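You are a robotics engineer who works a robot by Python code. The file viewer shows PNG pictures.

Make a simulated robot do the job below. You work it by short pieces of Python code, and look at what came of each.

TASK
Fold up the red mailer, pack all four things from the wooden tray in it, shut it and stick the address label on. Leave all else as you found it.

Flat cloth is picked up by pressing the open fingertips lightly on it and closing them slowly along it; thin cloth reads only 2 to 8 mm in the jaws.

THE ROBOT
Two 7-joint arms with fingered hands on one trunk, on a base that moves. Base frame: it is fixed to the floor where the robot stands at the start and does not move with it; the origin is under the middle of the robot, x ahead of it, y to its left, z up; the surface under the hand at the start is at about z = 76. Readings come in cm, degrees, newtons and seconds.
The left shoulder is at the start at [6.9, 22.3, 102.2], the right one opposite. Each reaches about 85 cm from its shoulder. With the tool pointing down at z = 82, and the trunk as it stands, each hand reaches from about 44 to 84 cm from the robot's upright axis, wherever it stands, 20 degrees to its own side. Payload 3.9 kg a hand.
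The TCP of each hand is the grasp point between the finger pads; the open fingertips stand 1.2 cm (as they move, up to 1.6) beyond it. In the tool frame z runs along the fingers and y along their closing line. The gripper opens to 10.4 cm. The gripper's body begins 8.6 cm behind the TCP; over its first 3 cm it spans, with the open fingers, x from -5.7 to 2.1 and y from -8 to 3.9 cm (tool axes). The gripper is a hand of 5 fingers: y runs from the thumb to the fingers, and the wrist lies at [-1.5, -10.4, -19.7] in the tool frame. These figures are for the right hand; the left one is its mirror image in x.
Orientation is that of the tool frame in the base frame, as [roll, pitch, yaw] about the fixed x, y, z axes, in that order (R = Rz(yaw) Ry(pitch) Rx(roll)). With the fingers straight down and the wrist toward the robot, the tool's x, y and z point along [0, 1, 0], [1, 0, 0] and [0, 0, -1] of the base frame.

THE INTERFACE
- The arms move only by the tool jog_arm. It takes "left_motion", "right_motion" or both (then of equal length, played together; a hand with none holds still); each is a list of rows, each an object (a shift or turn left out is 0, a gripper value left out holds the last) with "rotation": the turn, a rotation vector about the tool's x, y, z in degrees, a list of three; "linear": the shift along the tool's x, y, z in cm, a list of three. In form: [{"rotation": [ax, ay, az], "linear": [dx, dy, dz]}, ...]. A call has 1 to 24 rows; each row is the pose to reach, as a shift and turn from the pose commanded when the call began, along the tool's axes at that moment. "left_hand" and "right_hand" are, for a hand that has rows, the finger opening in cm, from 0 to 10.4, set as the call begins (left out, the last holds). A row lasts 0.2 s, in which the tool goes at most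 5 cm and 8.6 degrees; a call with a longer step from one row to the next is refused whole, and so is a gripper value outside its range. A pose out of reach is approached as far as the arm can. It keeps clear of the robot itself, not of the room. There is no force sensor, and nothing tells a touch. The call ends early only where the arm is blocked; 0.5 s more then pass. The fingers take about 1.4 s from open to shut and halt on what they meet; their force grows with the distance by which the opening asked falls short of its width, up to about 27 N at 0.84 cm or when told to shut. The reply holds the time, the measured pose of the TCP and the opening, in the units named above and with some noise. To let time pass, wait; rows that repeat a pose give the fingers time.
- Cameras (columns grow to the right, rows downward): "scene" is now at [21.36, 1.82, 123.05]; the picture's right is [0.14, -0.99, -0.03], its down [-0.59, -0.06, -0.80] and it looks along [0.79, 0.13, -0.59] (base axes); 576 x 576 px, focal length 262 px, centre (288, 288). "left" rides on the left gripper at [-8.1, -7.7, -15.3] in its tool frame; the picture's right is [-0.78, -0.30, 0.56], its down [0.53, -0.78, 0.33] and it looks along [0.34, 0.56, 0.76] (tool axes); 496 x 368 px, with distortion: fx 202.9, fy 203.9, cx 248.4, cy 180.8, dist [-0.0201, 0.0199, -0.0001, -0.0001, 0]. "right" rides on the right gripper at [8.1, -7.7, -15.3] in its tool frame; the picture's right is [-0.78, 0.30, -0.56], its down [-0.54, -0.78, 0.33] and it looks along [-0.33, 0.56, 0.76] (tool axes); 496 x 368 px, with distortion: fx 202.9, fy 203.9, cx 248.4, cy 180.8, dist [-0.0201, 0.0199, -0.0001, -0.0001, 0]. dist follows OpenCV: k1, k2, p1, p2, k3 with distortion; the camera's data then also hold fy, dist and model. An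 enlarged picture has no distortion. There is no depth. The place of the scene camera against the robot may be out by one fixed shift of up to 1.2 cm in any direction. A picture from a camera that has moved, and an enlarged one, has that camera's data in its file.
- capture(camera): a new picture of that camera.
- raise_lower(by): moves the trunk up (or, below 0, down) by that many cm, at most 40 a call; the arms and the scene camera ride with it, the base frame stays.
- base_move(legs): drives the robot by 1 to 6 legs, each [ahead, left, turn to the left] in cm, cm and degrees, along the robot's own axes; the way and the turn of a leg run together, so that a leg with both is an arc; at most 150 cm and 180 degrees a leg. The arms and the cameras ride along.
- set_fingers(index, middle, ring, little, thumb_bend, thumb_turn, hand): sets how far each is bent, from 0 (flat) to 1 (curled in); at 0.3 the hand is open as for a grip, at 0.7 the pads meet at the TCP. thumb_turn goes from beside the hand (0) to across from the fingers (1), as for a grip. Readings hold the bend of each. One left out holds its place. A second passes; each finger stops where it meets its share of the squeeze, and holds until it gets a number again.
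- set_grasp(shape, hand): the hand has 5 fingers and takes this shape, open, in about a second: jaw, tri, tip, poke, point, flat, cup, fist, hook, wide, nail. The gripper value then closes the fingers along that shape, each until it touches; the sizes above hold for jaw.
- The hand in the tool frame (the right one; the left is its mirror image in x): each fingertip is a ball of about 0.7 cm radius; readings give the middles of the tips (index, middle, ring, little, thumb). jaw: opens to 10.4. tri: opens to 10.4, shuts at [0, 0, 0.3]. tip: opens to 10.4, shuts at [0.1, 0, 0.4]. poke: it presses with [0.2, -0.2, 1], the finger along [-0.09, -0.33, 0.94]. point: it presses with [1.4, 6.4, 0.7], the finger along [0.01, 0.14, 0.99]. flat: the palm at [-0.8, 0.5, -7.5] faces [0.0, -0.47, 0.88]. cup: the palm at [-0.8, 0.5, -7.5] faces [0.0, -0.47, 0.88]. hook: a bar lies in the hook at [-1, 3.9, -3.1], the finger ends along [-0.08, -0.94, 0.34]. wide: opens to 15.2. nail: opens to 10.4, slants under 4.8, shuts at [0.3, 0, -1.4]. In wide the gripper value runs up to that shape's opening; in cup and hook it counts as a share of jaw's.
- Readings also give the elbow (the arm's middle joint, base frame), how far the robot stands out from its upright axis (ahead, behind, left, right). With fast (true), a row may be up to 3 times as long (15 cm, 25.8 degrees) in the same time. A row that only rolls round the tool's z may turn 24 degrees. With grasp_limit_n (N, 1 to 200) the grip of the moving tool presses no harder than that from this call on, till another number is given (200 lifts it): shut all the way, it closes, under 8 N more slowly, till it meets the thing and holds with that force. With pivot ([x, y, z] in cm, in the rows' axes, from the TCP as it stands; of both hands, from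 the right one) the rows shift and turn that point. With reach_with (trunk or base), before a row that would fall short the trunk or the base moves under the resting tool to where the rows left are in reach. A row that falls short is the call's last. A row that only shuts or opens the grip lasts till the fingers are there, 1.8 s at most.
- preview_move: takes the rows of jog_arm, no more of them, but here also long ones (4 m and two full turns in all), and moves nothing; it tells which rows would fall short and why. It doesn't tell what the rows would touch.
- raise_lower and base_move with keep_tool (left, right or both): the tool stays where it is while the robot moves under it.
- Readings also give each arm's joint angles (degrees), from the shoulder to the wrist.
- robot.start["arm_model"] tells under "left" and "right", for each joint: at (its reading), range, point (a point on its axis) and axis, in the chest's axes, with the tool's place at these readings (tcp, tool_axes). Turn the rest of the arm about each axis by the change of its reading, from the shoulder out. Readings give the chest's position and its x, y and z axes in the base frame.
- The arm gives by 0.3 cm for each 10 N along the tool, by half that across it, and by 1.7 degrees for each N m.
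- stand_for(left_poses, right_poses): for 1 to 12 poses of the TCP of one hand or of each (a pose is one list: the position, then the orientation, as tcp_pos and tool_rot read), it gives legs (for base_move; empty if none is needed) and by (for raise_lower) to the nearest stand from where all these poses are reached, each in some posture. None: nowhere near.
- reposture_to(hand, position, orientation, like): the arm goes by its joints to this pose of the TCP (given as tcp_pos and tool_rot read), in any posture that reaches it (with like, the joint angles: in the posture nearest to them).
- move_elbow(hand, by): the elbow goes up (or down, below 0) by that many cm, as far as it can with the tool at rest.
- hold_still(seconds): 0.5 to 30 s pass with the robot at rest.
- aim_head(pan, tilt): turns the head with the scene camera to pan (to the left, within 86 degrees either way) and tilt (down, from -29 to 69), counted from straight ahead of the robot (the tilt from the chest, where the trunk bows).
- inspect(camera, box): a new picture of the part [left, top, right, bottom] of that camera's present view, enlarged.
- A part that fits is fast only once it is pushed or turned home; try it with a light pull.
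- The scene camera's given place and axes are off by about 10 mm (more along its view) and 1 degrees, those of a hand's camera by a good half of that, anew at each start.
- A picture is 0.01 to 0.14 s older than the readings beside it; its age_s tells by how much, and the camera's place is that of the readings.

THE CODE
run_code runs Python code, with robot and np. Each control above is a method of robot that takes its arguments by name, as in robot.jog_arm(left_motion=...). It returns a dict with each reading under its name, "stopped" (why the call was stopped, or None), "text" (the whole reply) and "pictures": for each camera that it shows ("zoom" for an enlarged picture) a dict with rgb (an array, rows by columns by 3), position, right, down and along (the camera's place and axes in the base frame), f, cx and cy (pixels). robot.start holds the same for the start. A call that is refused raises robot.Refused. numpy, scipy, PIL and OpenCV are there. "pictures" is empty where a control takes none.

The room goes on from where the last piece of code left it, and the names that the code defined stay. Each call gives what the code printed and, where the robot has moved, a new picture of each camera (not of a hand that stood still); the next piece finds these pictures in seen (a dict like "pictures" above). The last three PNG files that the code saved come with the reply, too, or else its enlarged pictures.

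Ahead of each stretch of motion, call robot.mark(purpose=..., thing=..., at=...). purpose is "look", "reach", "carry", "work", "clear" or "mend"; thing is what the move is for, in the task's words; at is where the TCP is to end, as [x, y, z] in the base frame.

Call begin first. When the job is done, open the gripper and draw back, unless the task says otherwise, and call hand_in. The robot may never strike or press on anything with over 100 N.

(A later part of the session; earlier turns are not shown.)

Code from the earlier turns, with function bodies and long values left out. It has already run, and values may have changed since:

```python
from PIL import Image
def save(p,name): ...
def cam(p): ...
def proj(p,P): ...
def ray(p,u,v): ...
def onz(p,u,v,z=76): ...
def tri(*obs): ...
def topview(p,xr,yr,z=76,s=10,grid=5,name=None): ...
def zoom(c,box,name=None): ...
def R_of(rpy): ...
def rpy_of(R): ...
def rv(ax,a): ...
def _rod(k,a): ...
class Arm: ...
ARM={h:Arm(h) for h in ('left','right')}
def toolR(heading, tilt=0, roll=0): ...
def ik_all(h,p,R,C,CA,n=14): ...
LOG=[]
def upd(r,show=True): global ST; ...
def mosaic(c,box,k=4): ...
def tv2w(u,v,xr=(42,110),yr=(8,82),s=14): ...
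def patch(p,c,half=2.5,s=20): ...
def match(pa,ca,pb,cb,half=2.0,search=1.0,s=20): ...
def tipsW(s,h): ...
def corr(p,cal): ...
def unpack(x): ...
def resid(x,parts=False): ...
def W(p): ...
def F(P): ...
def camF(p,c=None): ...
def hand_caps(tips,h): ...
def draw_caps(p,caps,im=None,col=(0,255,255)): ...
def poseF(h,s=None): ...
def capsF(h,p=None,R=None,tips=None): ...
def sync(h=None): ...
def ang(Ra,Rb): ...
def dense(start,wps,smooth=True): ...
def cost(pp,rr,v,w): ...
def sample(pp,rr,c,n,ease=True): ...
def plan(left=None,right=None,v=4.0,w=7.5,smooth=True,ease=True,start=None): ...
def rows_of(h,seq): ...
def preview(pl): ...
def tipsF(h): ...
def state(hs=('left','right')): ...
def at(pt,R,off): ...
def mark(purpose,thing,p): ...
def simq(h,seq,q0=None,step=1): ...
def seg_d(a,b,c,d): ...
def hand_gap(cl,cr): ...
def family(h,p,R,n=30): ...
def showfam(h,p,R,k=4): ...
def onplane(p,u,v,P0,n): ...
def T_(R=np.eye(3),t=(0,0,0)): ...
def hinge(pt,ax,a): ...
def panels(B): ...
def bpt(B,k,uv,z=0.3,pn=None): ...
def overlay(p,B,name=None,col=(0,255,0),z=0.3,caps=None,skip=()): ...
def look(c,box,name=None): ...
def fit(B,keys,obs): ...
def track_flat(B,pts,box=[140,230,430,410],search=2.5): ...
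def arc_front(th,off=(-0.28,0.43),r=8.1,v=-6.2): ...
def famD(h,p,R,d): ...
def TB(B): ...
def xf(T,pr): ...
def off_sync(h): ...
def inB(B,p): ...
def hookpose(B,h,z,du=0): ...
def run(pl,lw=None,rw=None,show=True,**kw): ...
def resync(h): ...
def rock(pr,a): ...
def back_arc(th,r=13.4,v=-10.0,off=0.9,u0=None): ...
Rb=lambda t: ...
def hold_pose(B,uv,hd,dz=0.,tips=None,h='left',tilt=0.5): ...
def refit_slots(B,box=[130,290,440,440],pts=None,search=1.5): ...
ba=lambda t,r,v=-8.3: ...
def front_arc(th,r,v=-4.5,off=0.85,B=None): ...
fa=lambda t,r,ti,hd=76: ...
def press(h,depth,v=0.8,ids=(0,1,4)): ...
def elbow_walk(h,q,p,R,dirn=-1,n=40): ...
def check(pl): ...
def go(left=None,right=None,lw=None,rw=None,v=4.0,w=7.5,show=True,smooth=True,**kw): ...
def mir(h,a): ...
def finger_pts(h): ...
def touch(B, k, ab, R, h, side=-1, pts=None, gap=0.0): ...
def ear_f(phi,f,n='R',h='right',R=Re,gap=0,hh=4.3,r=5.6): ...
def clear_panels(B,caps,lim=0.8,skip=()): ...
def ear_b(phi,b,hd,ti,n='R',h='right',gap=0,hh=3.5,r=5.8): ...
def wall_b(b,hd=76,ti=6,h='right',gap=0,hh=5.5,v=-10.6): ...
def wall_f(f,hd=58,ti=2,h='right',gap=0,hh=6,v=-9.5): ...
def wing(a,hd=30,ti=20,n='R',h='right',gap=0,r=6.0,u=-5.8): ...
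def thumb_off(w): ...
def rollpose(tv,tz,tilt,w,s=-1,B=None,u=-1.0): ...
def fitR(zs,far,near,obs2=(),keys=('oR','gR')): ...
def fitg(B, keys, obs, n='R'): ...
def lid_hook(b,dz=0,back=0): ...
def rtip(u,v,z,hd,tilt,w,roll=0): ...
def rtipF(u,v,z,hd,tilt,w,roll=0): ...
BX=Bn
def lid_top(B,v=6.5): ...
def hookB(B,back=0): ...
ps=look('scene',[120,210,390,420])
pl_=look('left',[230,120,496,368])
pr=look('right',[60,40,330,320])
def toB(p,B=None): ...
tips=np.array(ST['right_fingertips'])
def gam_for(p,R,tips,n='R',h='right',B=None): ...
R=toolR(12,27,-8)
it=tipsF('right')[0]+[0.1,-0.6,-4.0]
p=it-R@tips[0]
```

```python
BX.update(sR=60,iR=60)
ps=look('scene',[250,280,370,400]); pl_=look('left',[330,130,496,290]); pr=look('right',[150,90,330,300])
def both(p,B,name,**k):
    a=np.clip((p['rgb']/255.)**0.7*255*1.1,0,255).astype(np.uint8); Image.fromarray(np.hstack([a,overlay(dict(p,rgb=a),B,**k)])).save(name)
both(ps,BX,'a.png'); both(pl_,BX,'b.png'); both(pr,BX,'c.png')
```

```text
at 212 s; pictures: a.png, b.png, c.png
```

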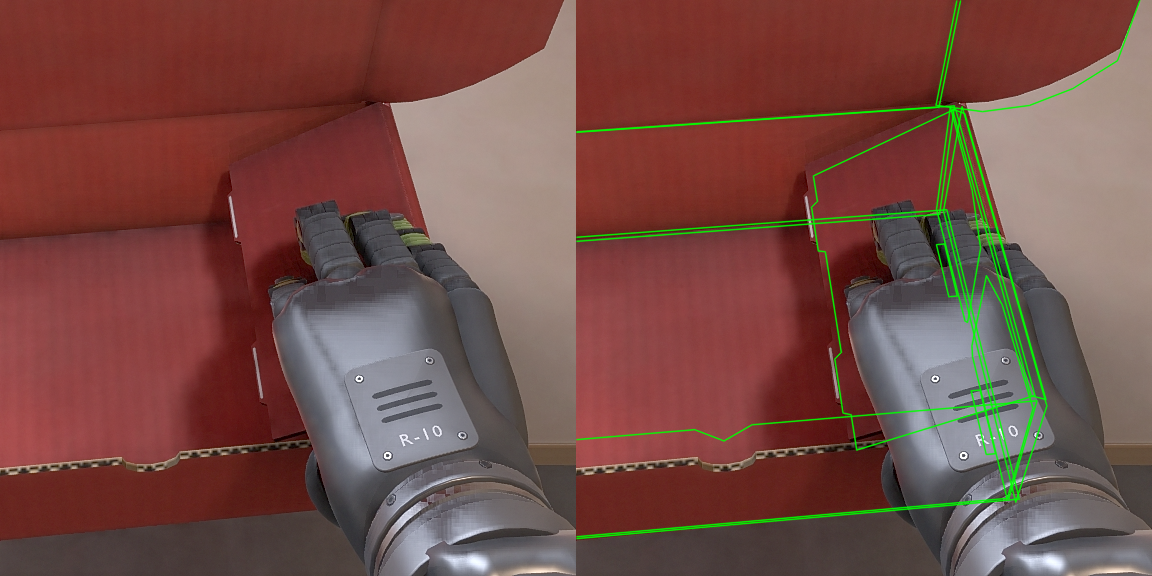

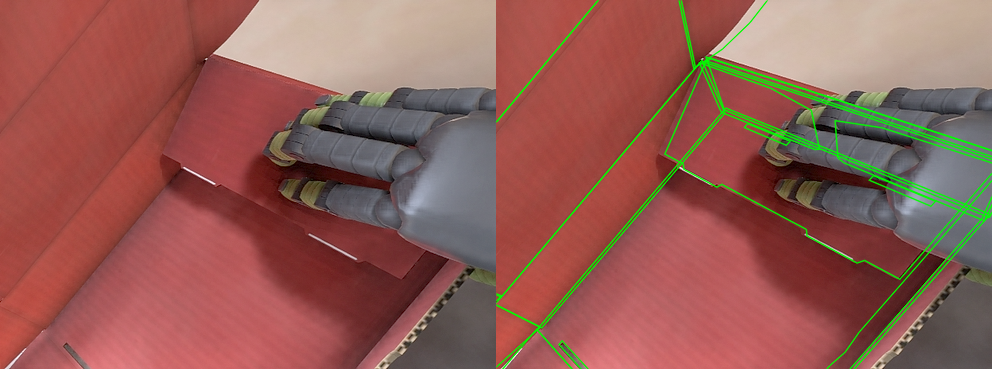

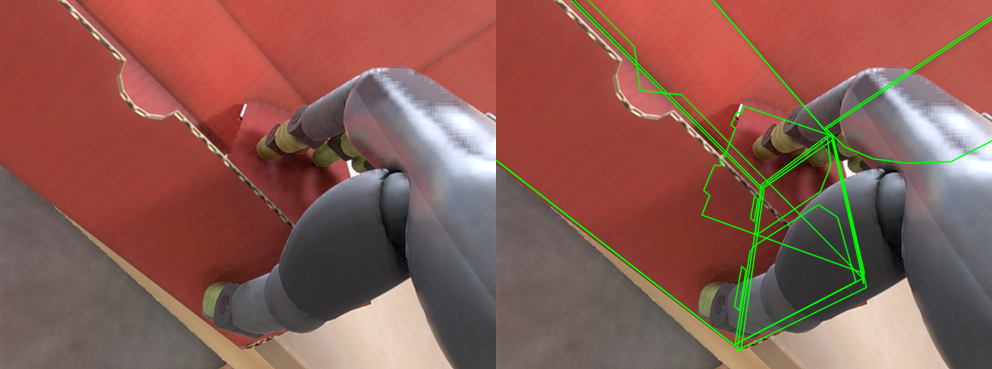

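```python
BX=fitg(dict(BX,g=120),['f','g','oR','b'],[(ps,'f',(-16.05,1.1,0.15),(123,461)),(ps,'f',(-16.05,-1.1,0.15),(180,456)),(pr,'f',(-16.05,1.1,0.15),(123,62)),(pr,'f',(-16.05,-1.1,0.15),(177,114)),
 (ps,'iR',(7.3,-29.15,0),(229,164)),(pl_,'iR',(7.3,-29.15,0),(162,157)),(pl_,'iR',(-7.3,-29.15,0),(405,279)),(ps,'oR',(8,-20.65,0),(388,103)),(pl_,'oR',(8,-20.65,0),(212,56))])
def jaw_tips(w,h='right'):
    return np.array([mir(h,a) for a in ([0.6,w/2+0.7,0.37],[-1.1,w/2+0.7,0.4],[-2.8,w/2+0.75,0.03],[-4.25,w/2+0.6,-1.2-0.07*w],[0,-(w/2+0.76),0.25])])
def rep(p,R,w,h='right',n='R',B=None):
    t=jaw_tips(w,h); g,b,c=gam_for(p,R,t,n,h,B); print('   g',g,{k:v for k,v in c.items() if v[0]<1.0},'idx',toB(p+R@t[0]).round(1),'th',toB(p+R@t[4]).round(1))
WP=[]
for (u,v,z,hd,ti,w,ro) in [(-1.2,-6.5,6.4,18,18,10.4,-8),(-1.5,-6.6,6.3,35,14,10.4,-8),(-1.7,-6.7,6.3,52,13,10.4,-5),(-1.7,-6.7,6.3,70,14,8.5,-3),(-1.7,-6.9,6.2,86,18,5.8,0)]:
    p,R=rtip(u,v,z,hd,ti,w,ro); WP.append((p,R)); print(hd); rep(p,R,w)
for q,e,el in simq('right',plan(right=WP)['right'],step=3): print(q.round(0),round(e,2),el.round(0))
```

```text
fit {'f': 81.89, 'g': 116.0, 'oR': 89.87, 'b': 88.0} res [0.11 0.06 0.19 0.2  0.15 0.24 0.34 0.13 0.13]
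18
   g 140.0 {'sR': (0.3, 15), 'iR': (-0.0, 12)} idx [-1.2 -6.5  6.4] th [-12. -10.   3.]
35
   g 138.0 {'sR': (0.5, 15), 'iR': (-0.0, 12)} idx [-1.5 -6.6  6.3] th [-11.  -13.1   3.6]
52
   g 134.0 {'sR': (0.9, 15), 'iR': (0.0, 12)} idx [-1.7 -6.7  6.3] th [ -9.1 -15.6   3.8]
70
   g 127.0 {'iR': (0.0, 12)} idx [-1.7 -6.7  6.3] th [ -5.2 -15.7   4. ]
86
   g 126.0 {'efR': (0.6, 17), 'oR': (0.2, 17), 'iR': (0.0, 9)} idx [-1.7 -6.9  6.2] th [ -2.3 -13.8   4.1]
[ 61.  36. -90. 129.  -5. -84.  76.] 0.0 [-40. -42.  20.]
[ 70.  47. -91. 129.  16. -62.  62.] 0.0 [-41. -47.  25.]
[ 82.  54. -99. 120.  41. -33.  35.] 0.0 [-42. -50.  30.]
[  94.   49. -112.  105.  113.  -19.  -39.] 0.0 [-40. -48.  34.]
[ 81.  45. -94.  90. 132. -41. -69.] 0.0 [-39. -46.  29.]
[ 81.  45. -94.  90. 132. -41. -69.] 0.0 [-39. -46.  29.]
at 212 s; pictures: none, as the robot has not moved
```

```python
print(ARM['right'].rng)
for a in [(-1.7,-6.9,6.2,86,18,5.8,0),(-1.7,-6.9,6.2,86,5,5.8,0),(-1.7,-6.9,6.2,86,5,5.8,-10),(-1.7,-6.9,6.2,80,5,5.8,10),(-1.7,-6.7,6.3,60,5,10.4,-5),(-1.7,-6.7,6.3,60,14,10.4,-5)]:
    print(a); showfam('right',*rtip(*a))
import re
for t in LOG[-40:]:
    m=re.search(r'time_s[^\n]*',t); q=re.search(r'right_joint angles[^\n]*',t); e=re.search(r'right_tool_rot[^\n]*',t)
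    if q: print(m.group(0),q.group(0),e.group(0))
```

```text
[[ -66.  170.]
 [ -23.  147.]
 [-147.  147.]
 [   2.  144.]
 [-164.  164.]
 [-115.  115.]
 [-172.  172.]]
(-1.7, -6.9, 6.2, 86, 18, 5.8, 0)
   el [-45. -26.   8.] q [  35.    2.    1.   90.   59. -104.  -63.] m 11
   el [-44. -34.   9.] q [ 37.  17. -16.  90.  75. -89. -57.] m 26
   el [-43. -41.  15.] q [ 47.  33. -40.  90.  93. -70. -55.] m 45
   el [-40. -46.  26.] q [ 74.  45. -83.  90. 123. -45. -64.] m 41
(-1.7, -6.9, 6.2, 86, 5, 5.8, 0)
   el [-43. -23.   9.] q [  39.   -2.   -1.   92.   45. -112.  -61.] m 3
   el [-42. -35.  12.] q [ 45.  20. -26.  92.  70. -92. -47.] m 23
   el [-40. -40.  17.] q [ 54.  32. -46.  92.  84. -77. -44.] m 38
   el [-36. -44.  33.] q [  92.   41. -103.   92.  120.  -43.  -52.] m 44
(-1.7, -6.9, 6.2, 86, 5, 5.8, -10)
   el [-44. -31.   8.] q [ 37.  12. -15. 100.  56. -97. -55.] m 18
   el [-43. -38.  13.] q [ 44.  27. -33. 100.  69. -81. -47.] m 34
   el [-42. -42.  16.] q [ 51.  35. -45. 100.  77. -71. -44.] m 44
   el [-39. -46.  27.] q [ 77.  44. -83. 100.  94. -47. -42.] m 44
(-1.7, -6.9, 6.2, 80, 5, 5.8, 10)
   el [-42. -24.  10.] q [  41.    0.   -3.   87.   49. -112.  -50.] m 3
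   el [-41. -33.  11.] q [ 44.  16. -21.  87.  68. -97. -41.] m 18
   el [-40. -38.  15.] q [ 50.  26. -36.  87.  80. -86. -37.] m 29
   el [-38. -43.  23.] q [ 68.  38. -68.  87. 101. -64. -38.] m 51
(-1.7, -6.7, 6.3, 60, 5, 10.4, -5)
   el [-49. -26.   5.] q [  26.    3.   -6.  115.   36. -100.  -38.] m 15
   el [-47. -38.   9.] q [ 33.  25. -25. 115.  50. -83. -19.] m 29
   el [-45. -45.  17.] q [ 47.  42. -48. 115.  59. -65.  -6.] m 29
   el [-41. -49.  28.] q [ 77.  51. -87. 115.  65. -43.   8.] m 29
(-1.7, -6.7, 6.3, 60, 14, 10.4, -5)
   el [-52. -28.   4.] q [ 21.   7.  -5. 115.  45. -89. -40.] m 26
   el [-49. -43.  12.] q [ 31.  37. -32. 115.  59. -62. -19.] m 29
   el [-48. -46.  15.] q [ 39.  44. -43. 115.  61. -54. -13.] m 29
   el [-44. -50.  25.] q [ 66.  54. -79. 115.  63. -35.   1.] m 29
time_s: 97.5 right_joint angles: [77.6, 51.1, -82.5, 88.1, 122.5, -49.7, -61.3] right_tool_rot: [165.8, 0.1, 163.0]
time_s: 100.0 right_joint angles: [68.4, 54.0, -84.4, 93.5, 120.8, -40.2, -65.8] right_tool_rot: [165.2, 0.2, 162.5]
time_s: 105.8 right_joint angles: [80.1, 40.1, -81.5, 68.8, 123.8, -57.5, -66.8] right_tool_rot: [167.9, 0.1, 163.5]
time_s: 108.2 right_joint angles: [76.0, 52.2, -79.3, 67.7, 125.0, -51.9, -65.4] right_tool_rot: [167.9, -0.1, 145.4]
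time_s: 112.7 right_joint angles: [58.3, 61.5, -117.7, 122.2, 104.5, 8.0, -66.6] right_tool_rot: [158.0, 0.2, 159.2]
time_s: 114.6 right_joint angles: [63.0, 56.8, -117.9, 119.0, 110.3, 6.5, -66.6] right_tool_rot: [157.9, 0.1, 159.7]
time_s: 118.0 right_joint angles: [113.2, 41.3, -147.1, 123.9, 156.8, 4.5, -78.9] right_tool_rot: [170.7, 0.3, 160.2]
time_s: 119.1 right_joint angles: [113.7, 41.8, -144.5, 118.2, 157.3, -10.5, -77.8] right_tool_rot: [172.2, -5.4, 165.8]
time_s: 123.7 right_joint angles: [58.0, 52.4, -75.4, 115.1, 77.7, -46.1, -23.7] right_tool_rot: [175.8, 1.1, 161.7]
time_s: 128.5 right_joint angles: [82.9, 58.4, -70.0, 130.4, 90.8, -99.8, 16.5] right_tool_rot: [-144.6, -0.2, 138.2]
time_s: 136.3 right_joint angles: [80.2, 33.5, -77.5, 109.5, 80.4, -101.0, 19.9] right_tool_rot: [-139.7, 0.0, 137.9]
time_s: 139.9 right_joint angles: [89.7, 41.8, -77.6, 100.7, 87.7, -102.6, 4.0] right_tool_rot: [-139.6, 0.0, 138.2]
time_s: 143.3 right_joint angles: [78.4, 31.5, -73.2, 55.1, 86.9, -77.4, -51.5] right_tool_rot: [-159.6, -0.1, 155.5]
time_s: 147.2 right_joint angles: [82.1, 26.9, -80.6, 85.1, 77.7, -91.5, 17.4] right_tool_rot: [-143.7, -0.2, 123.4]
time_s: 149.4 right_joint angles: [81.5, 25.1, -81.7, 81.7, 76.3, -87.8, 18.4] right_tool_rot: [-145.7, -0.1, 121.0]
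time_s: 152.3 right_joint angles: [81.6, 52.9, -74.8, 105.8, 82.9, -84.5, -0.1] right_tool_rot: [-154.6, 0.1, 135.3]
time_s: 155.3 right_joint angles: [68.3, 29.7, -64.5, 50.3, 105.2, -64.3, -70.5] right_tool_rot: [174.2, -0.3, 159.4]
time_s: 157.3 right_joint angles: [67.1, 40.3, -66.3, 71.3, 104.0, -61.1, -58.6] right_tool_rot: [174.2, -0.3, 159.3]
time_s: 159.8 right_joint angles: [67.3, 39.6, -63.7, 56.3, 109.1, -67.5, -73.2] right_tool_rot: [174.0, -0.3, 159.4]
time_s: 162.8 right_joint angles: [49.8, 69.7, -72.1, 135.6, 54.2, -44.9, 11.2] right_tool_rot: [178.2, 0.1, 141.1]
time_s: 164.6 right_joint angles: [54.7, 66.7, -70.3, 130.3, 62.9, -47.6, 5.5] right_tool_rot: [178.4, 0.2, 141.6]
time_s: 168.1 right_joint angles: [26.1, 70.0, -67.3, 125.9, 2.6, -34.9, 60.9] right_tool_rot: [170.2, -0.2, 111.1]
time_s: 171.1 right_joint angles: [48.4, 68.5, -66.4, 135.6, 42.8, -53.1, 34.9] right_tool_rot: [178.0, 0.1, 120.8]
time_s: 173.7 right_joint angles: [51.2, 89.2, -69.7, 109.5, 148.2, -36.1, -85.7] right_tool_rot: [158.1, 0.1, 145.2]
time_s: 176.9 right_joint angles: [50.3, 48.1, -52.6, 53.6, 155.0, -91.1, -105.7] right_tool_rot: [127.9, -0.2, 174.4]
time_s: 179.7 right_joint angles: [41.2, 39.0, -38.2, 73.3, 139.4, -74.2, -92.1] right_tool_rot: [127.9, -0.2, 174.4]
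time_s: 182.3 right_joint angles: [43.3, 37.4, -41.1, 79.8, 135.9, -66.7, -87.0] right_tool_rot: [130.1, 0.3, 174.2]
time_s: 183.4 right_joint angles: [48.7, 39.1, -47.2, 84.2, 125.7, -62.5, -77.3] right_tool_rot: [141.9, 0.0, 174.2]
time_s: 185.2 right_joint angles: [56.5, 40.6, -55.2, 88.4, 116.0, -60.2, -66.3] right_tool_rot: [153.6, 0.6, 174.0]
time_s: 186.1 right_joint angles: [58.0, 40.7, -55.8, 89.9, 114.2, -60.4, -63.0] right_tool_rot: [155.4, 0.3, 174.1]
time_s: 187.3 right_joint angles: [53.5, 41.2, -51.4, 87.8, 120.4, -61.7, -70.4] right_tool_rot: [149.1, 0.4, 174.5]
time_s: 191.4 right_joint angles: [64.2, 35.6, -81.8, 135.0, 9.6, -90.7, 78.4] right_tool_rot: [161.7, 0.0, 95.1]
time_s: 193.4 right_joint angles: [62.7, 35.9, -83.4, 133.9, 0.7, -88.2, 79.5] right_tool_rot: [155.3, -0.1, 94.7]
time_s: 197.1 right_joint angles: [62.9, 35.9, -83.2, 134.0, 1.3, -88.3, 79.4] right_tool_rot: [155.6, -0.2, 94.9]
time_s: 199.6 right_joint angles: [62.8, 35.9, -83.3, 134.3, 1.1, -88.2, 79.4] right_tool_rot: [155.3, -0.2, 95.0]
time_s: 201.9 right_joint angles: [63.2, 36.9, -84.3, 133.7, -1.9, -86.0, 80.1] right_tool_rot: [152.6, -0.2, 95.5]
time_s: 203.7 right_joint angles: [65.9, 36.1, -80.8, 133.1, 8.2, -87.9, 77.4] right_tool_rot: [158.0, 0.2, 95.2]
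time_s: 205.8 right_joint angles: [71.1, 33.4, -74.4, 127.2, 33.4, -92.0, 72.0] right_tool_rot: [174.9, 0.2, 95.1]
time_s: 209.0 right_joint angles: [60.7, 37.2, -86.6, 132.7, -7.8, -84.7, 81.8] right_tool_rot: [150.9, 0.0, 95.1]
time_s: 212.5 right_joint angles: [60.3, 35.0, -91.0, 127.9, -10.1, -86.4, 77.9] right_tool_rot: [152.9, 8.2, 95.4]
at 212 s; pictures: none, as the robot has not moved
```

```python
WP=[]
for (u,v,z,hd,ti,w,ro) in [(-1.0,-6.3,6.8,17,16,10.4,-13),(-1.4,-6.3,6.8,35,9,10.4,-12),(-1.7,-6.4,6.6,58,6,10.4,-7)]:
    p,R=rtip(u,v,z,hd,ti,w,ro); WP.append((p,R)); print(hd); rep(p,R,w)
for q,e,el in simq('right',plan(right=WP)['right'],step=3): print(q.round(0),round(e,2),el.round(0))
mark('work','red mailer: right inner wall',WP[-1][0])
go(right=WP,rw=10.4,v=2,w=5)
```

```text
17
   g 125.0 {'iR': (-0.0, 12)} idx [-1.  -6.3  6.8] th [-11.9  -9.8   3.8]
35
   g 122.0 {'iR': (-0.0, 12)} idx [-1.4 -6.3  6.8] th [-11.1 -12.9   5.2]
58
   g 122.0 {'iR': (-0.0, 12)} idx [-1.7 -6.4  6.6] th [ -8.3 -16.2   5.5]
[ 62.  35. -90. 128.  -5. -87.  75.] 0.0 [-39. -42.  19.]
[ 70.  39. -89. 129.  16. -78.  62.] 0.0 [-39. -44.  24.]
[ 77.  48. -90. 125.  35. -55.  42.] 0.01 [-40. -47.  27.]
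[ 84.  51. -95. 117.  58. -40.  18.] 0.0 [-41. -49.  30.]
[ 84.  51. -95. 117.  58. -40.  18.] 0.0 [-41. -49.  30.]
right t 215.6 F [-20.55 -11.35   6.67] err [0.13 0.07 0.26] 0.3 deg w 9.41 q [81.5, 50.9, -91.9, 117.9, 57.7, -42.5, 16.7] elbowF [-41. -49.  29.]
   tipsF [[-18.04, -6.11, 6.99], [-16.57, -6.92, 7.01], [-15.16, -7.79, 7.68], [-14.27, -8.86, 9.67], [-23.62, -16.38, 5.99]] tool [[0.6, 5.78, 0.19], [-1.07, 5.86, 0.39], [-2.8, 5.91, -0.06], [-4.36, 5.66, -1.9], [0.02, -5.93, 0.07]]
at 216 s; pictures: scene, right
```

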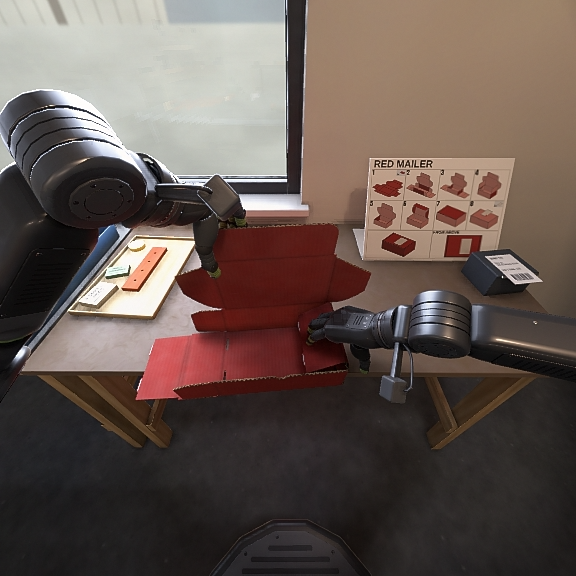

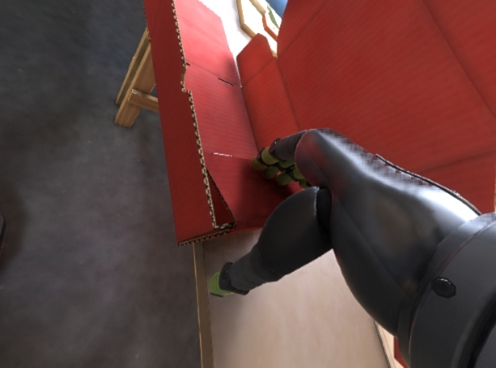

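```python
ps=look('scene',[260,290,370,400]); pl_=look('left',[330,130,496,290]); pr=look('right',[140,130,300,260])
both(ps,BX,'a.png'); both(pl_,BX,'b.png'); both(pr,BX,'c.png')
```

```text
at 218 s; pictures: a.png, b.png, c.png
```

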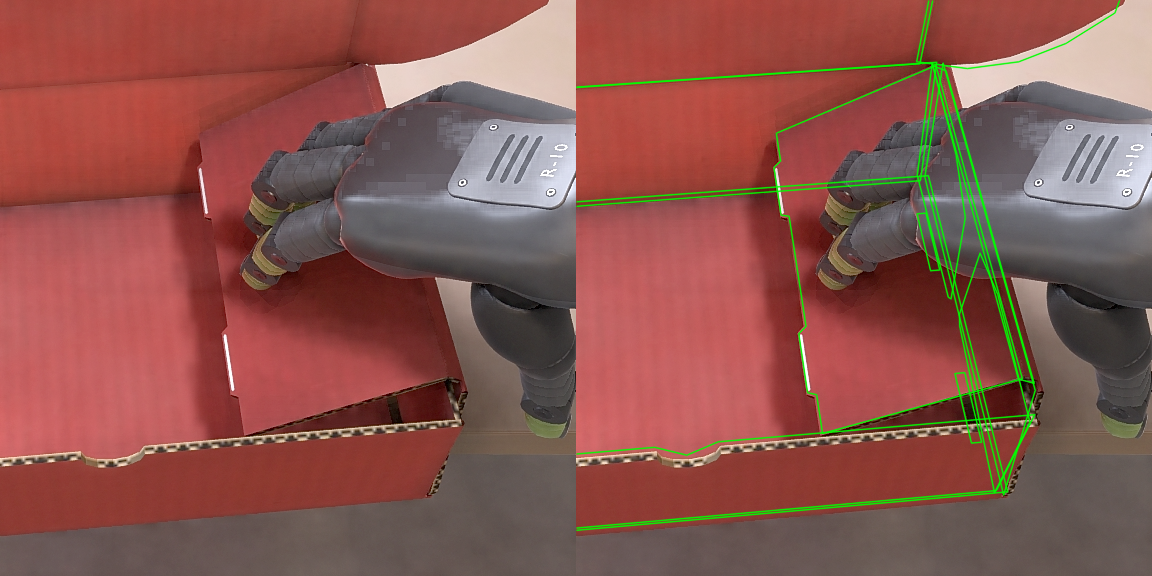

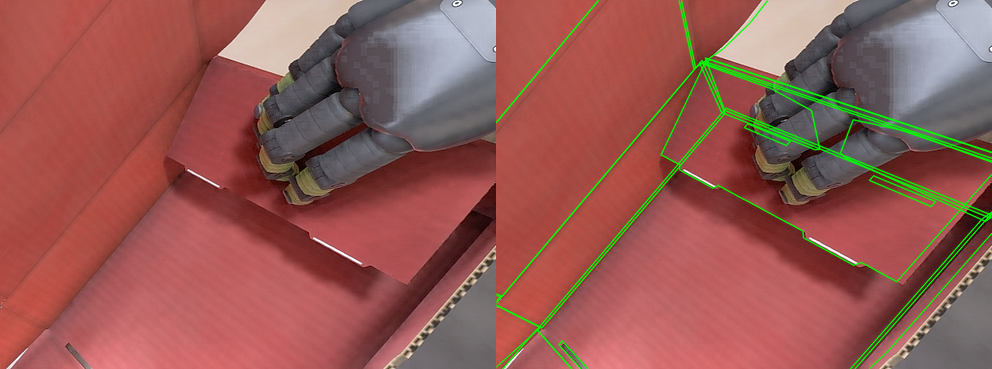

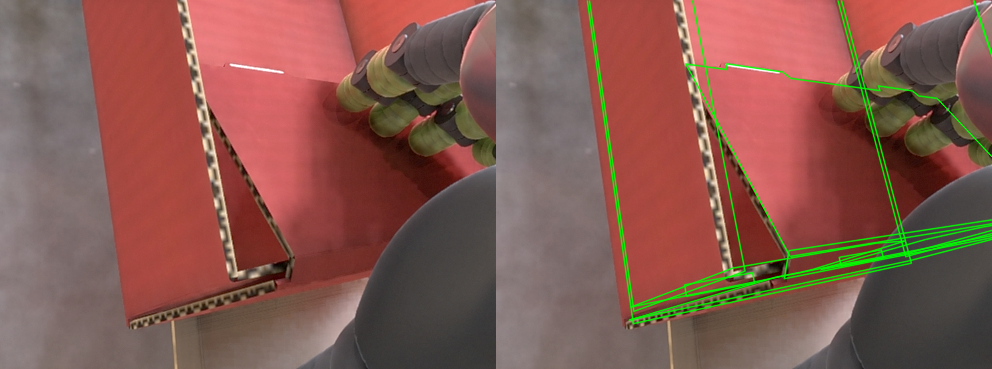

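```python
BX.update(f=79.5,oR=89,v=0.36)
for a in [(-1.7,-6.7,6.2,73,8,8,-3),(-1.7,-7.1,5.7,86,10,5.4,0),(-1.7,-7.9,4.9,86,8,4.4,0),(-1.7,-8.8,4.2,86,5,3.4,0),(-1.7,-10,3.6,86,0,2.1,0)]:
    print(a); rep(*rtip(*a),a[5])
WP=[rtip(-1.7,-6.6,6.3,73,8,6.5,-3),rtip(-1.7,-7.1,5.6,86,10,5.6,0)]
for p,R in WP: rep(p,R,5.6)
```

```text
(-1.7, -6.7, 6.2, 73, 8, 8, -3)
   g 126.0 {'iR': (-0.0, 12)} idx [-1.7 -6.7  6.2] th [ -4.7 -15.6   5. ]
(-1.7, -7.1, 5.7, 86, 10, 5.4, 0)
   g 131.0 {'efR': (0.6, 17), 'oR': (0.1, 17), 'iR': (-0.0, 9)} idx [-1.7 -7.1  5.7] th [ -2.2 -13.9   4.6]
(-1.7, -7.9, 4.9, 86, 8, 4.4, 0)
   g 143.0 {'efR': (0.5, 17), 'oR': (-0.0, 17), 'iR': (-0.0, 12)} idx [-1.7 -7.9  4.9] th [ -2.1 -13.7   4.2]
(-1.7, -8.8, 4.2, 86, 5, 3.4, 0)
   g 157.0 {'efR': (0.4, 17), 'oR': (-0.1, 17), 'iR': (0.0, 12)} idx [-1.7 -8.8  4.2] th [ -1.9 -13.7   3.9]
(-1.7, -10, 3.6, 86, 0, 2.1, 0)
   g 176.0 {'efR': (0.3, 17), 'ebR': (0.4, 15), 'oR': (-0.1, 17), 'sR': (0.8, 16), 'iR': (-0.0, 15)} idx [ -1.7 -10.    3.6] th [ -1.7 -13.6   3.7]
   g 128.0 {'efR': (0.5, 17), 'oR': (-0.0, 17), 'sR': (0.7, 17), 'iR': (-0.0, 12)} idx [-1.9 -7.   6.2] th [ -3.9 -13.7   5.4]
   g 132.0 {'efR': (0.8, 17), 'oR': (0.3, 17), 'iR': (-0.0, 9)} idx [-1.7 -7.1  5.6] th [ -2.3 -14.1   4.5]
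at 218 s; pictures: none, as the robot has not moved
```

```python
a=rtip(-1.7,-6.7,6.2,76,7,8.0,-3); b=rtip(-1.7,-7.1,5.6,86,10,5.5,0)
mark('work','red mailer: right inner wall',b[0])
go(right=[a],rw=8.0,v=1.2,w=5,show=False); go(right=[b],rw=5.5,v=0.7,w=4)
print([toB(t).round(1).tolist() for t in tipsF('right')])
pl_=look('left',[330,130,496,290]);ps=look('scene',[260,290,370,400]);pr=look('right',[120,120,320,280])
BX.update(sR=66,iR=66); both(ps,BX,'a.png'); both(pl_,BX,'b.png'); both(pr,BX,'c.png')
```

```text
right t 220.8 F [-17.42 -10.37   5.43] err [ 0.25 -0.03  0.08] 0.6 deg w 5.86 q [78.6, 43.3, -86.5, 91.7, 112.9, -47.8, -52.5] elbowF [-38. -45.  28.]
   tipsF [[-17.77, -6.69, 5.61], [-16.01, -6.54, 5.73], [-14.38, -6.66, 6.1], [-12.88, -7.47, 7.27], [-17.67, -13.69, 4.58]] tool [[0.64, 3.62, 0.42], [-1.11, 3.92, 0.36], [-2.74, 3.99, 0.0], [-4.31, 3.5, -1.26], [0.0, -3.43, 0.28]]
[[-1.4, -6.9, 5.6], [0.3, -7.0, 5.7], [1.9, -7.2, 6.1], [3.4, -8.2, 7.3], [-2.0, -13.9, 4.6]]
at 221 s; pictures: scene, right, a.png, b.png, c.png
```

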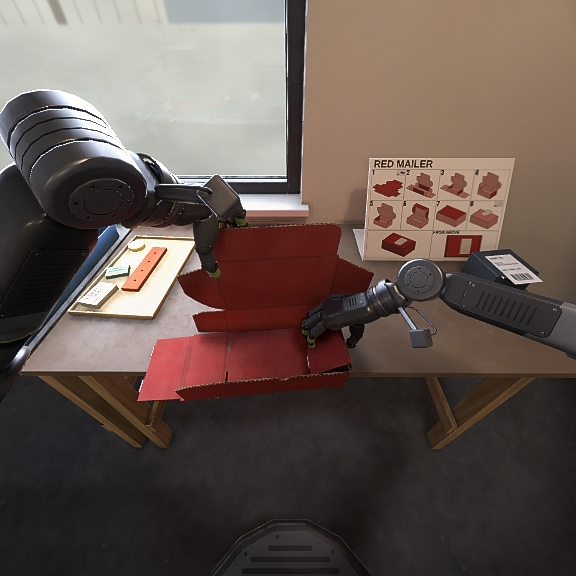

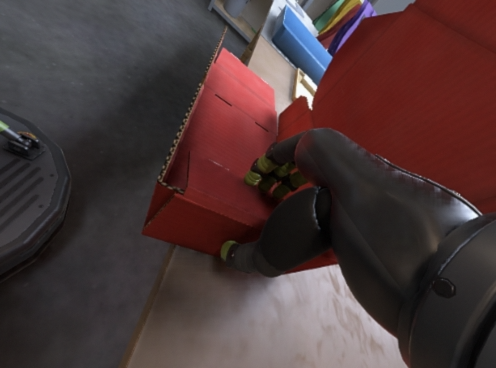

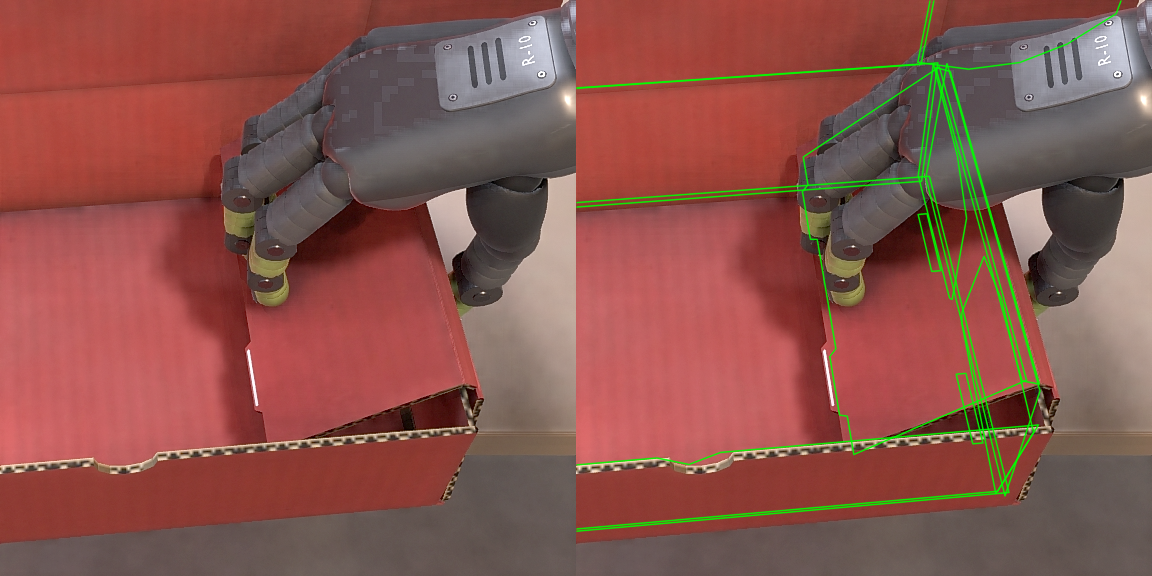

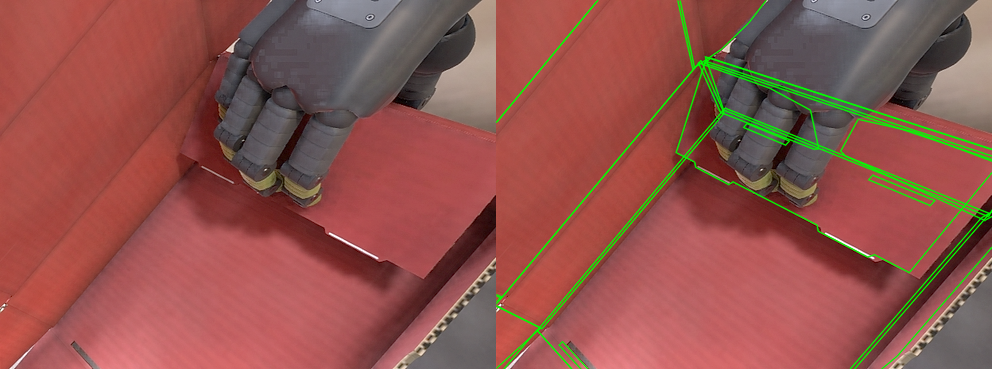

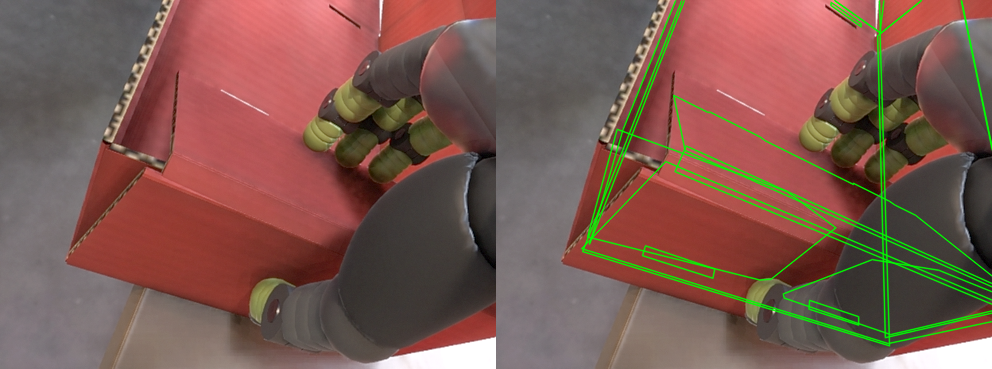

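```python
BX=fit(BX,['u','v','yaw','f','oR','sR','iR'],[(ps,'f',(-16.05,1.1,0.15),(95,463)),(ps,'f',(-16.05,-1.1,0.15),(157,458)),(ps,'f',(-16.05,-12.25,0.15),(473,429)),
 (ps,'oR',(-8,-12.65,0),(443,503)),(ps,'oR',(-8,-20.65,0),(484,398)),(ps,'iR',(-7.65,-21.4,0),(467,385)),(ps,'iR',(-5.5,-29.5,0),(258,405)),(ps,'iR',(-2.9,-29.5,0),(250,351)),
 (pl_,'iR',(7.3,-29.15,0),(179,153)),(pl_,'iR',(-7.3,-29.15,0),(423,279)),(pl_,'slotLf',(5.78,11.9),(72,344)),
 (pr,'oR',(-8,-12.65,0),(66,263)),(pr,'oR',(-8,-20.65,0),(146,167)),(pr,'f',(-16.05,-12.25,0.15),(107,144)),(pr,'iR',(-7.3,-29.15,0),(178,70)),(pr,'iR',(-7.65,-21.4,0),(173,153))])
both(ps,BX,'a.png'); both(pl_,BX,'b.png'); both(pr,BX,'c.png'); print([toB(t).round(1).tolist() for t in tipsF('right')])
```

```text
fit {'u': -17.48, 'v': -0.07, 'yaw': 5.73, 'f': 82.06, 'oR': 89.4, 'sR': 46.98, 'iR': 77.48} res [0.07 0.01 0.09 0.24 0.09 0.11 0.2  0.05 0.11 0.18 0.06 0.02 0.21 0.17
 0.09 0.21]
[[-1.0, -6.6, 5.6], [0.8, -6.6, 5.7], [2.4, -6.9, 6.1], [3.8, -7.8, 7.3], [-1.5, -13.5, 4.6]]
at 221 s; pictures: a.png, b.png, c.png
```

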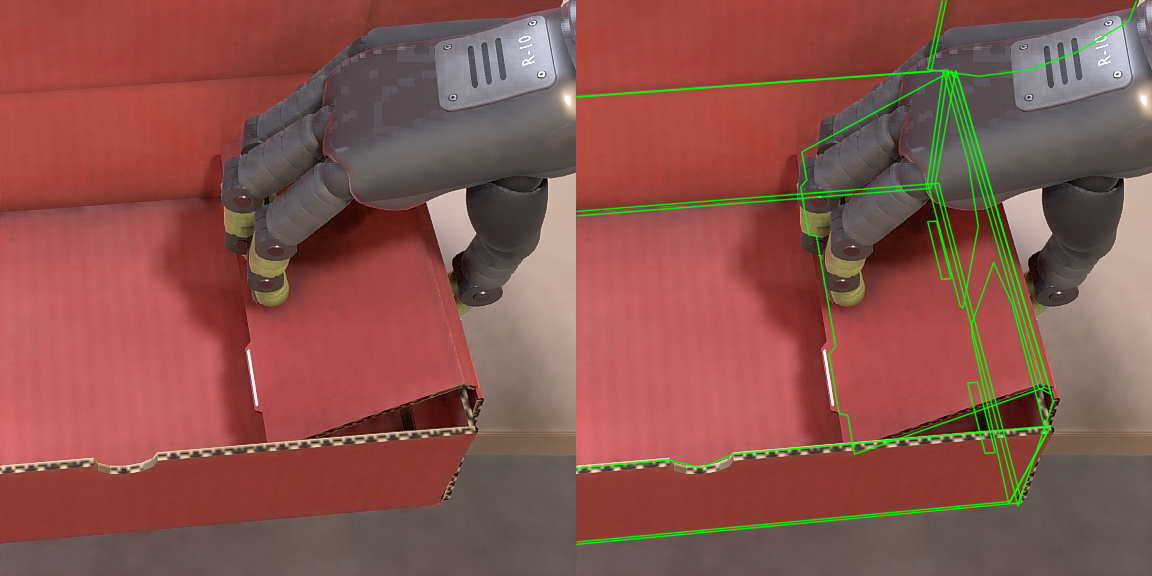

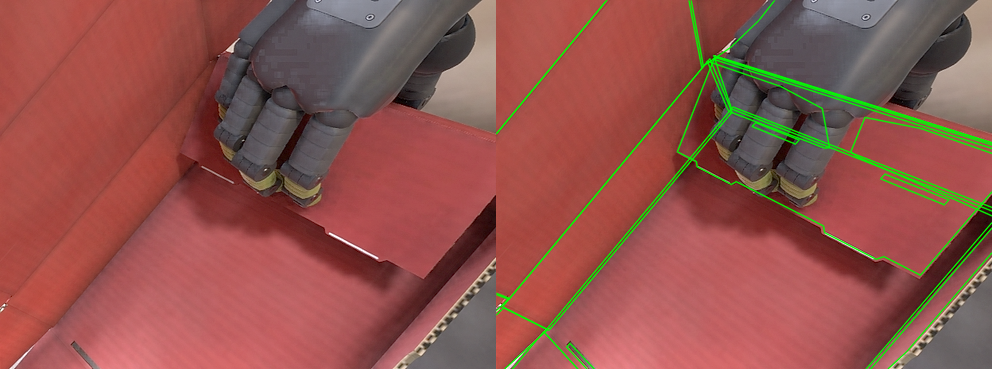

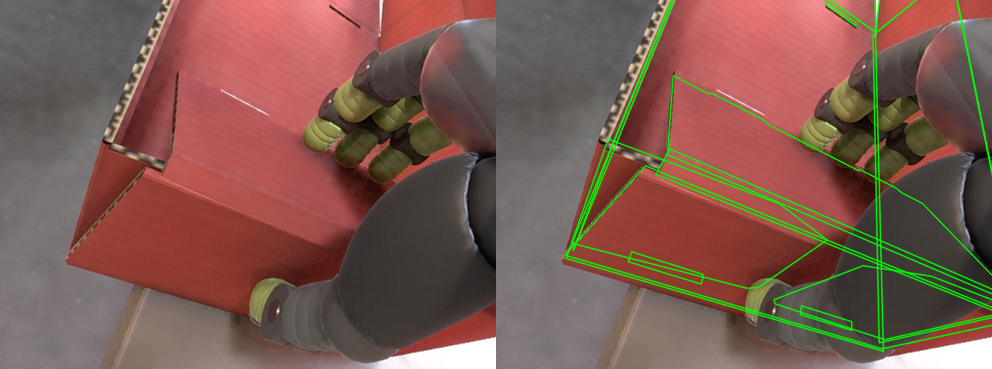

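```python
S=[(rollpose(13.5,4.3,8,4.2,u=-1.2),4.2),(rollpose(13.5,4.0,3,2.8,u=-1.2),2.8),(rollpose(13.5,3.7,-2,1.0,u=-1.2),1.0)]
S=[((p,rv([0,0,1],-a)@R),w) for ((p,R),w),a in zip(S,(6,3,2))]
for (p,R),w in S: rep(p,R,w)
mark('work','red mailer: right inner wall',S[1][0][0])
for ps_,w in S[:2]:
    go(right=[ps_],rw=w,v=0.5,w=3,grasp_limit_n=16); print([toB(t).round(1).tolist() for t in tipsF('right')])
pl_=look('left',[330,130,496,290]);ps=look('scene',[260,290,370,400]);pr=look('right',[120,120,320,280])
BX.update(sR=70,iR=90); both(ps,BX,'a.png'); both(pl_,BX,'b.png'); both(pr,BX,'c.png')
```

```text
g 141.0 {'efR': (0.2, 17), 'oR': (-0.2, 17), 'iR': (0.0, 9)} idx [-1.5 -7.8  5.1] th [ -1.5 -13.5   4.4]
   g 158.0 {'efR': (0.2, 17), 'oR': (-0.2, 17), 'sR': (0.9, 16), 'iR': (-0.0, 9), 'wR': (0.5, 0)} idx [-1.7 -9.2  4.2] th [ -1.3 -13.5   4.1]
   g 184.0 {'efR': (0.2, 17), 'ebR': (0.1, 15), 'oR': (-0.2, 17), 'sR': (0.9, 16), 'iR': (-0.0, 15), 'wR': (0.1, 0)} idx [ -1.8 -11.    3.6] th [ -1.2 -13.5   3.8]
right t 221.9 F [-17.5  -10.88   5.21] err [ 0.11 -0.05  0.16] 0.3 deg w 4.79 q [79.0, 41.8, -86.1, 89.0, 114.1, -52.3, -56.5] elbowF [-38. -45.  28.]
   tipsF [[-18.12, -7.76, 5.26], [-16.39, -7.47, 5.21], [-14.82, -7.26, 5.72], [-13.2, -8.18, 6.76], [-17.57, -13.65, 4.58]] tool [[0.64, 3.1, 0.36], [-1.09, 3.39, 0.45], [-2.66, 3.67, -0.02], [-4.28, 2.91, -1.17], [0.06, -2.83, 0.25]]
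[[-1.4, -7.6, 5.3], [0.3, -7.5, 5.2], [1.9, -7.4, 5.7], [3.4, -8.5, 6.8], [-1.4, -13.5, 4.6]]
right t 222.8 F [-17.29 -11.4    4.71] err [0.26 0.07 0.24] 0.3 deg w 3.98 q [81.0, 40.0, -87.8, 87.7, 111.6, -56.0, -55.9] elbowF [-37. -44.  29.]
   tipsF [[-17.95, -8.72, 4.4], [-16.26, -8.39, 4.43], [-14.72, -7.97, 4.82], [-13.09, -8.72, 6.01], [-17.33, -13.44, 4.33]] tool [[0.55, 2.69, 0.44], [-1.16, 2.95, 0.43], [-2.71, 3.32, 0.05], [-4.31, 2.56, -1.18], [0.13, -2.05, 0.27]]
[[-1.3, -8.6, 4.4], [0.4, -8.4, 4.4], [2.0, -8.1, 4.8], [3.5, -9.0, 6.0], [-1.2, -13.3, 4.3]]
at 223 s; pictures: scene, right, a.png, b.png, c.png
```

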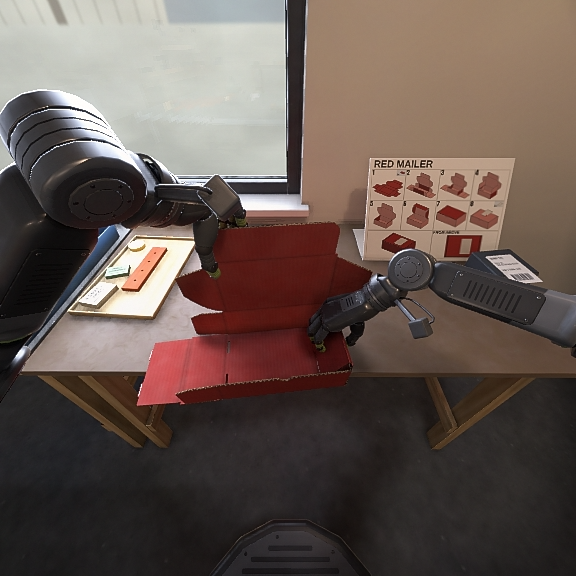

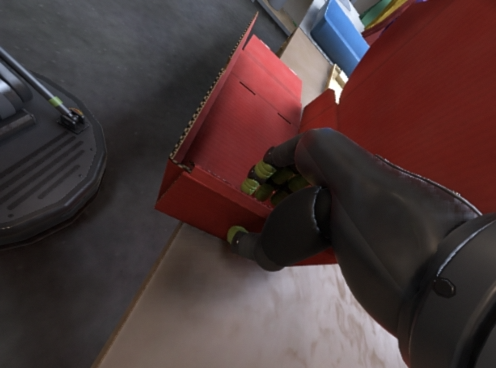

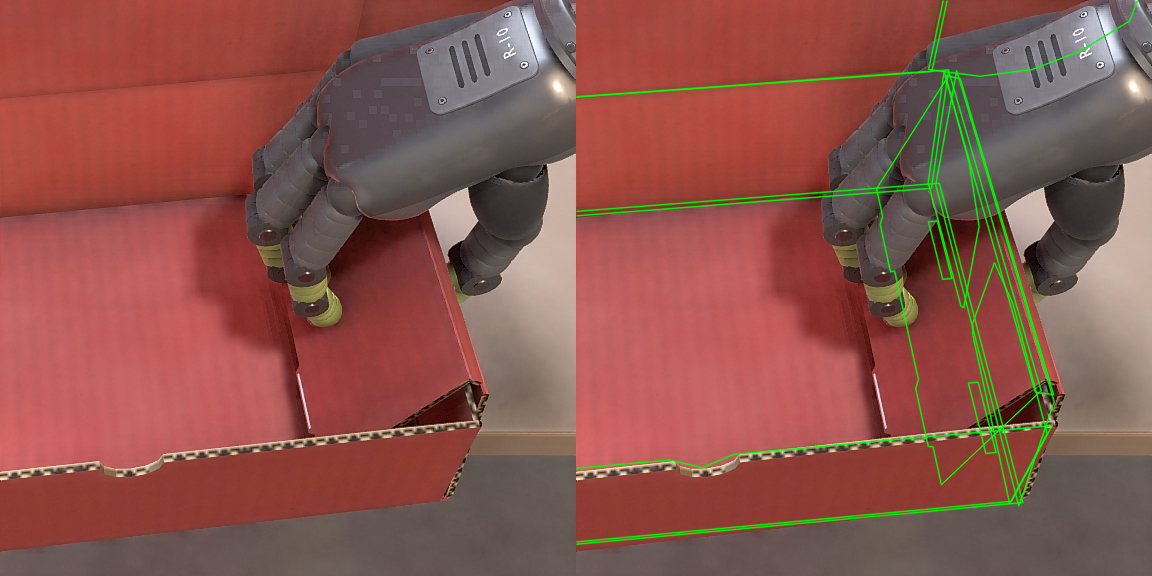

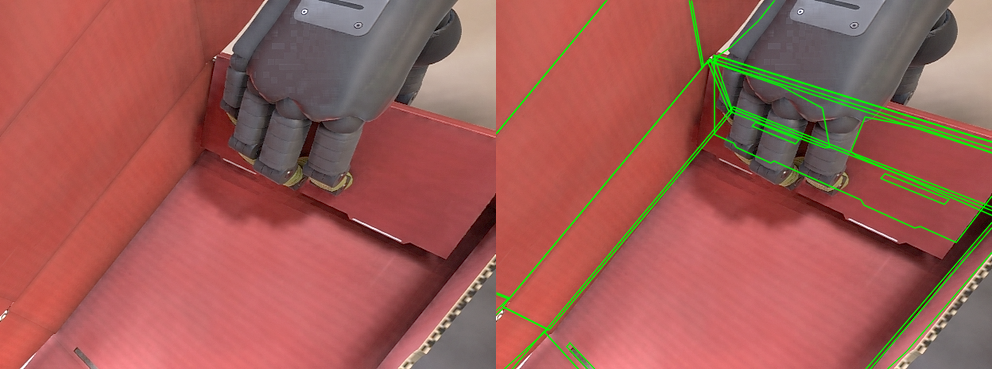

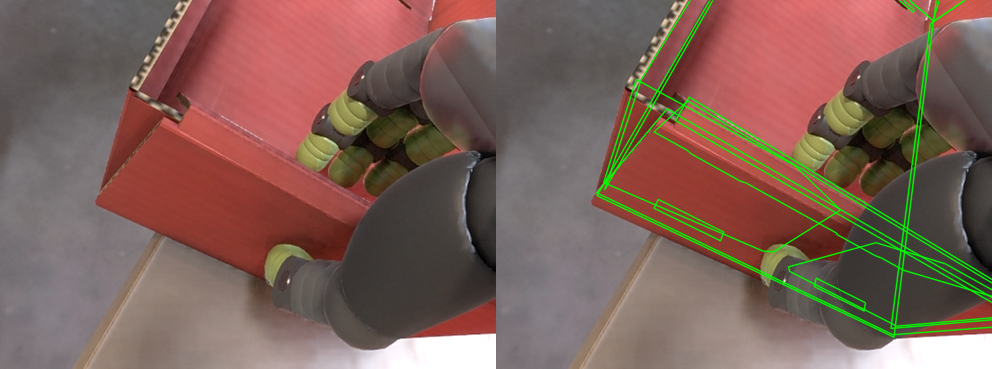

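```python
BX=fit(BX,['u','v','yaw','f','oR','sR','iR'],[(ps,'f',(-16.05,1.1,0.15),(101,465)),(ps,'f',(-16.05,-1.1,0.15),(163,458)),(ps,'f',(-16.05,-12.25,0.15),(478,424)),
 (ps,'oR',(-8,-12.65,0),(444,500)),(ps,'oR',(-8,-20.65,0),(489,395)),(ps,'iR',(-7.65,-21.4,0),(473,380)),(ps,'iR',(-5.5,-29.5,0),(311,429)),(ps,'iR',(-2.9,-29.5,0),(299,374)),
 (pl_,'iR',(7.3,-29.15,0),(204,148)),(pl_,'iR',(-7.3,-29.15,0),(446,260)),(pl_,'slotLf',(5.78,11.9),(76,350)),
 (pr,'oR',(-8,-12.65,0),(96,203)),(pr,'oR',(-8,-20.65,0),(164,119)),(pr,'f',(-16.05,-12.25,0.15),(132,90)),(pr,'iR',(-7.65,-21.4,0),(191,102))])
r=robot.capture(camera='right'); print(r['text'])
pz=look('right',[150,130,215,185],'a.png'); pz2=look('scene',[330,350,365,390],'b.png')
```

```text
fit {'u': -17.72, 'v': -0.07, 'yaw': 6.92, 'f': 82.97, 'oR': 89.05, 'sR': 39.32, 'iR': 105.8} res [0.07 0.06 0.07 0.36 0.15 0.09 0.18 0.03 0.33 0.16 0.07 0.02 0.11 0.25
 0.14]
taken
at 223 s; pictures: a.png, b.png
```

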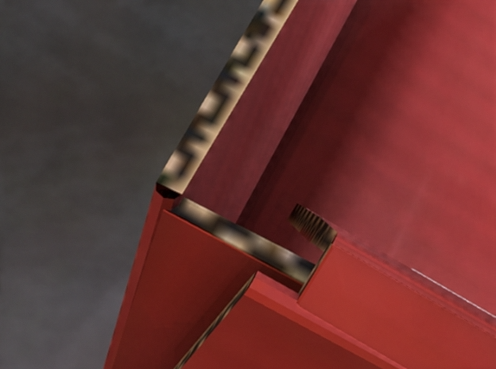

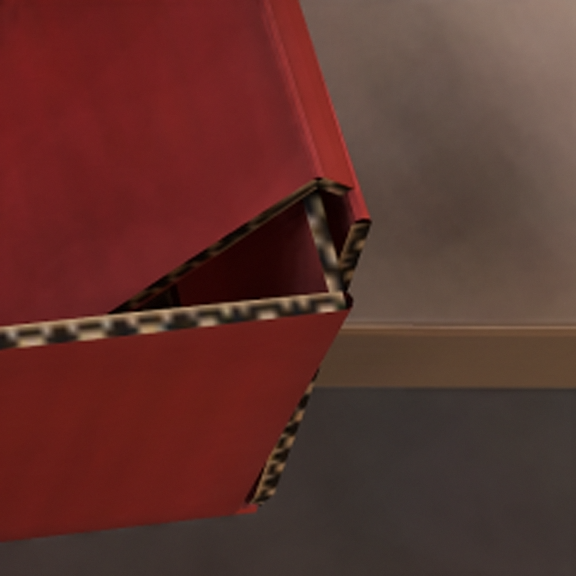

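```python
p=inB(BX,[-1.0,-12.1,4.0]); R=toolR(BX['yaw']+88,-2)
mark('work','red mailer: right inner wall',p)
pl=plan(right=[(p,R)],v=0.35,w=2); pl['right']+= [pl['right'][-1]]*2
run(pl,rw=0,grasp_limit_n=22); print([toB(t).round(1).tolist() for t in tipsF('right')])
pl_=look('left',[330,130,496,290]);ps=look('scene',[260,290,370,400]);pr=look('right',[120,120,320,280])
BX.update(sR=70,iR=108); both(ps,BX,'a.png'); both(pl_,BX,'b.png'); both(pr,BX,'c.png')
```

```text
right t 224.4 F [-17.18 -11.9    4.88] err [0.08 0.3  0.88] 0.6 deg w 3.2 q [83.8, 38.1, -90.6, 86.3, 110.3, -58.4, -56.0] elbowF [-36. -43.  30.]
   tipsF [[-17.89, -9.54, 4.46], [-16.33, -9.22, 4.51], [-14.73, -9.34, 4.83], [-13.18, -9.41, 6.08], [-17.11, -13.7, 4.72]] tool [[0.51, 2.42, 0.36], [-1.07, 2.61, 0.31], [-2.66, 2.34, 0.0], [-4.2, 2.11, -1.24], [0.09, -1.79, 0.2]]
[[-1.3, -9.4, 4.5], [0.3, -9.2, 4.5], [1.9, -9.6, 4.8], [3.4, -9.8, 6.1], [-1.0, -13.6, 4.7]]
at 224 s; pictures: scene, right, a.png, b.png, c.png
```

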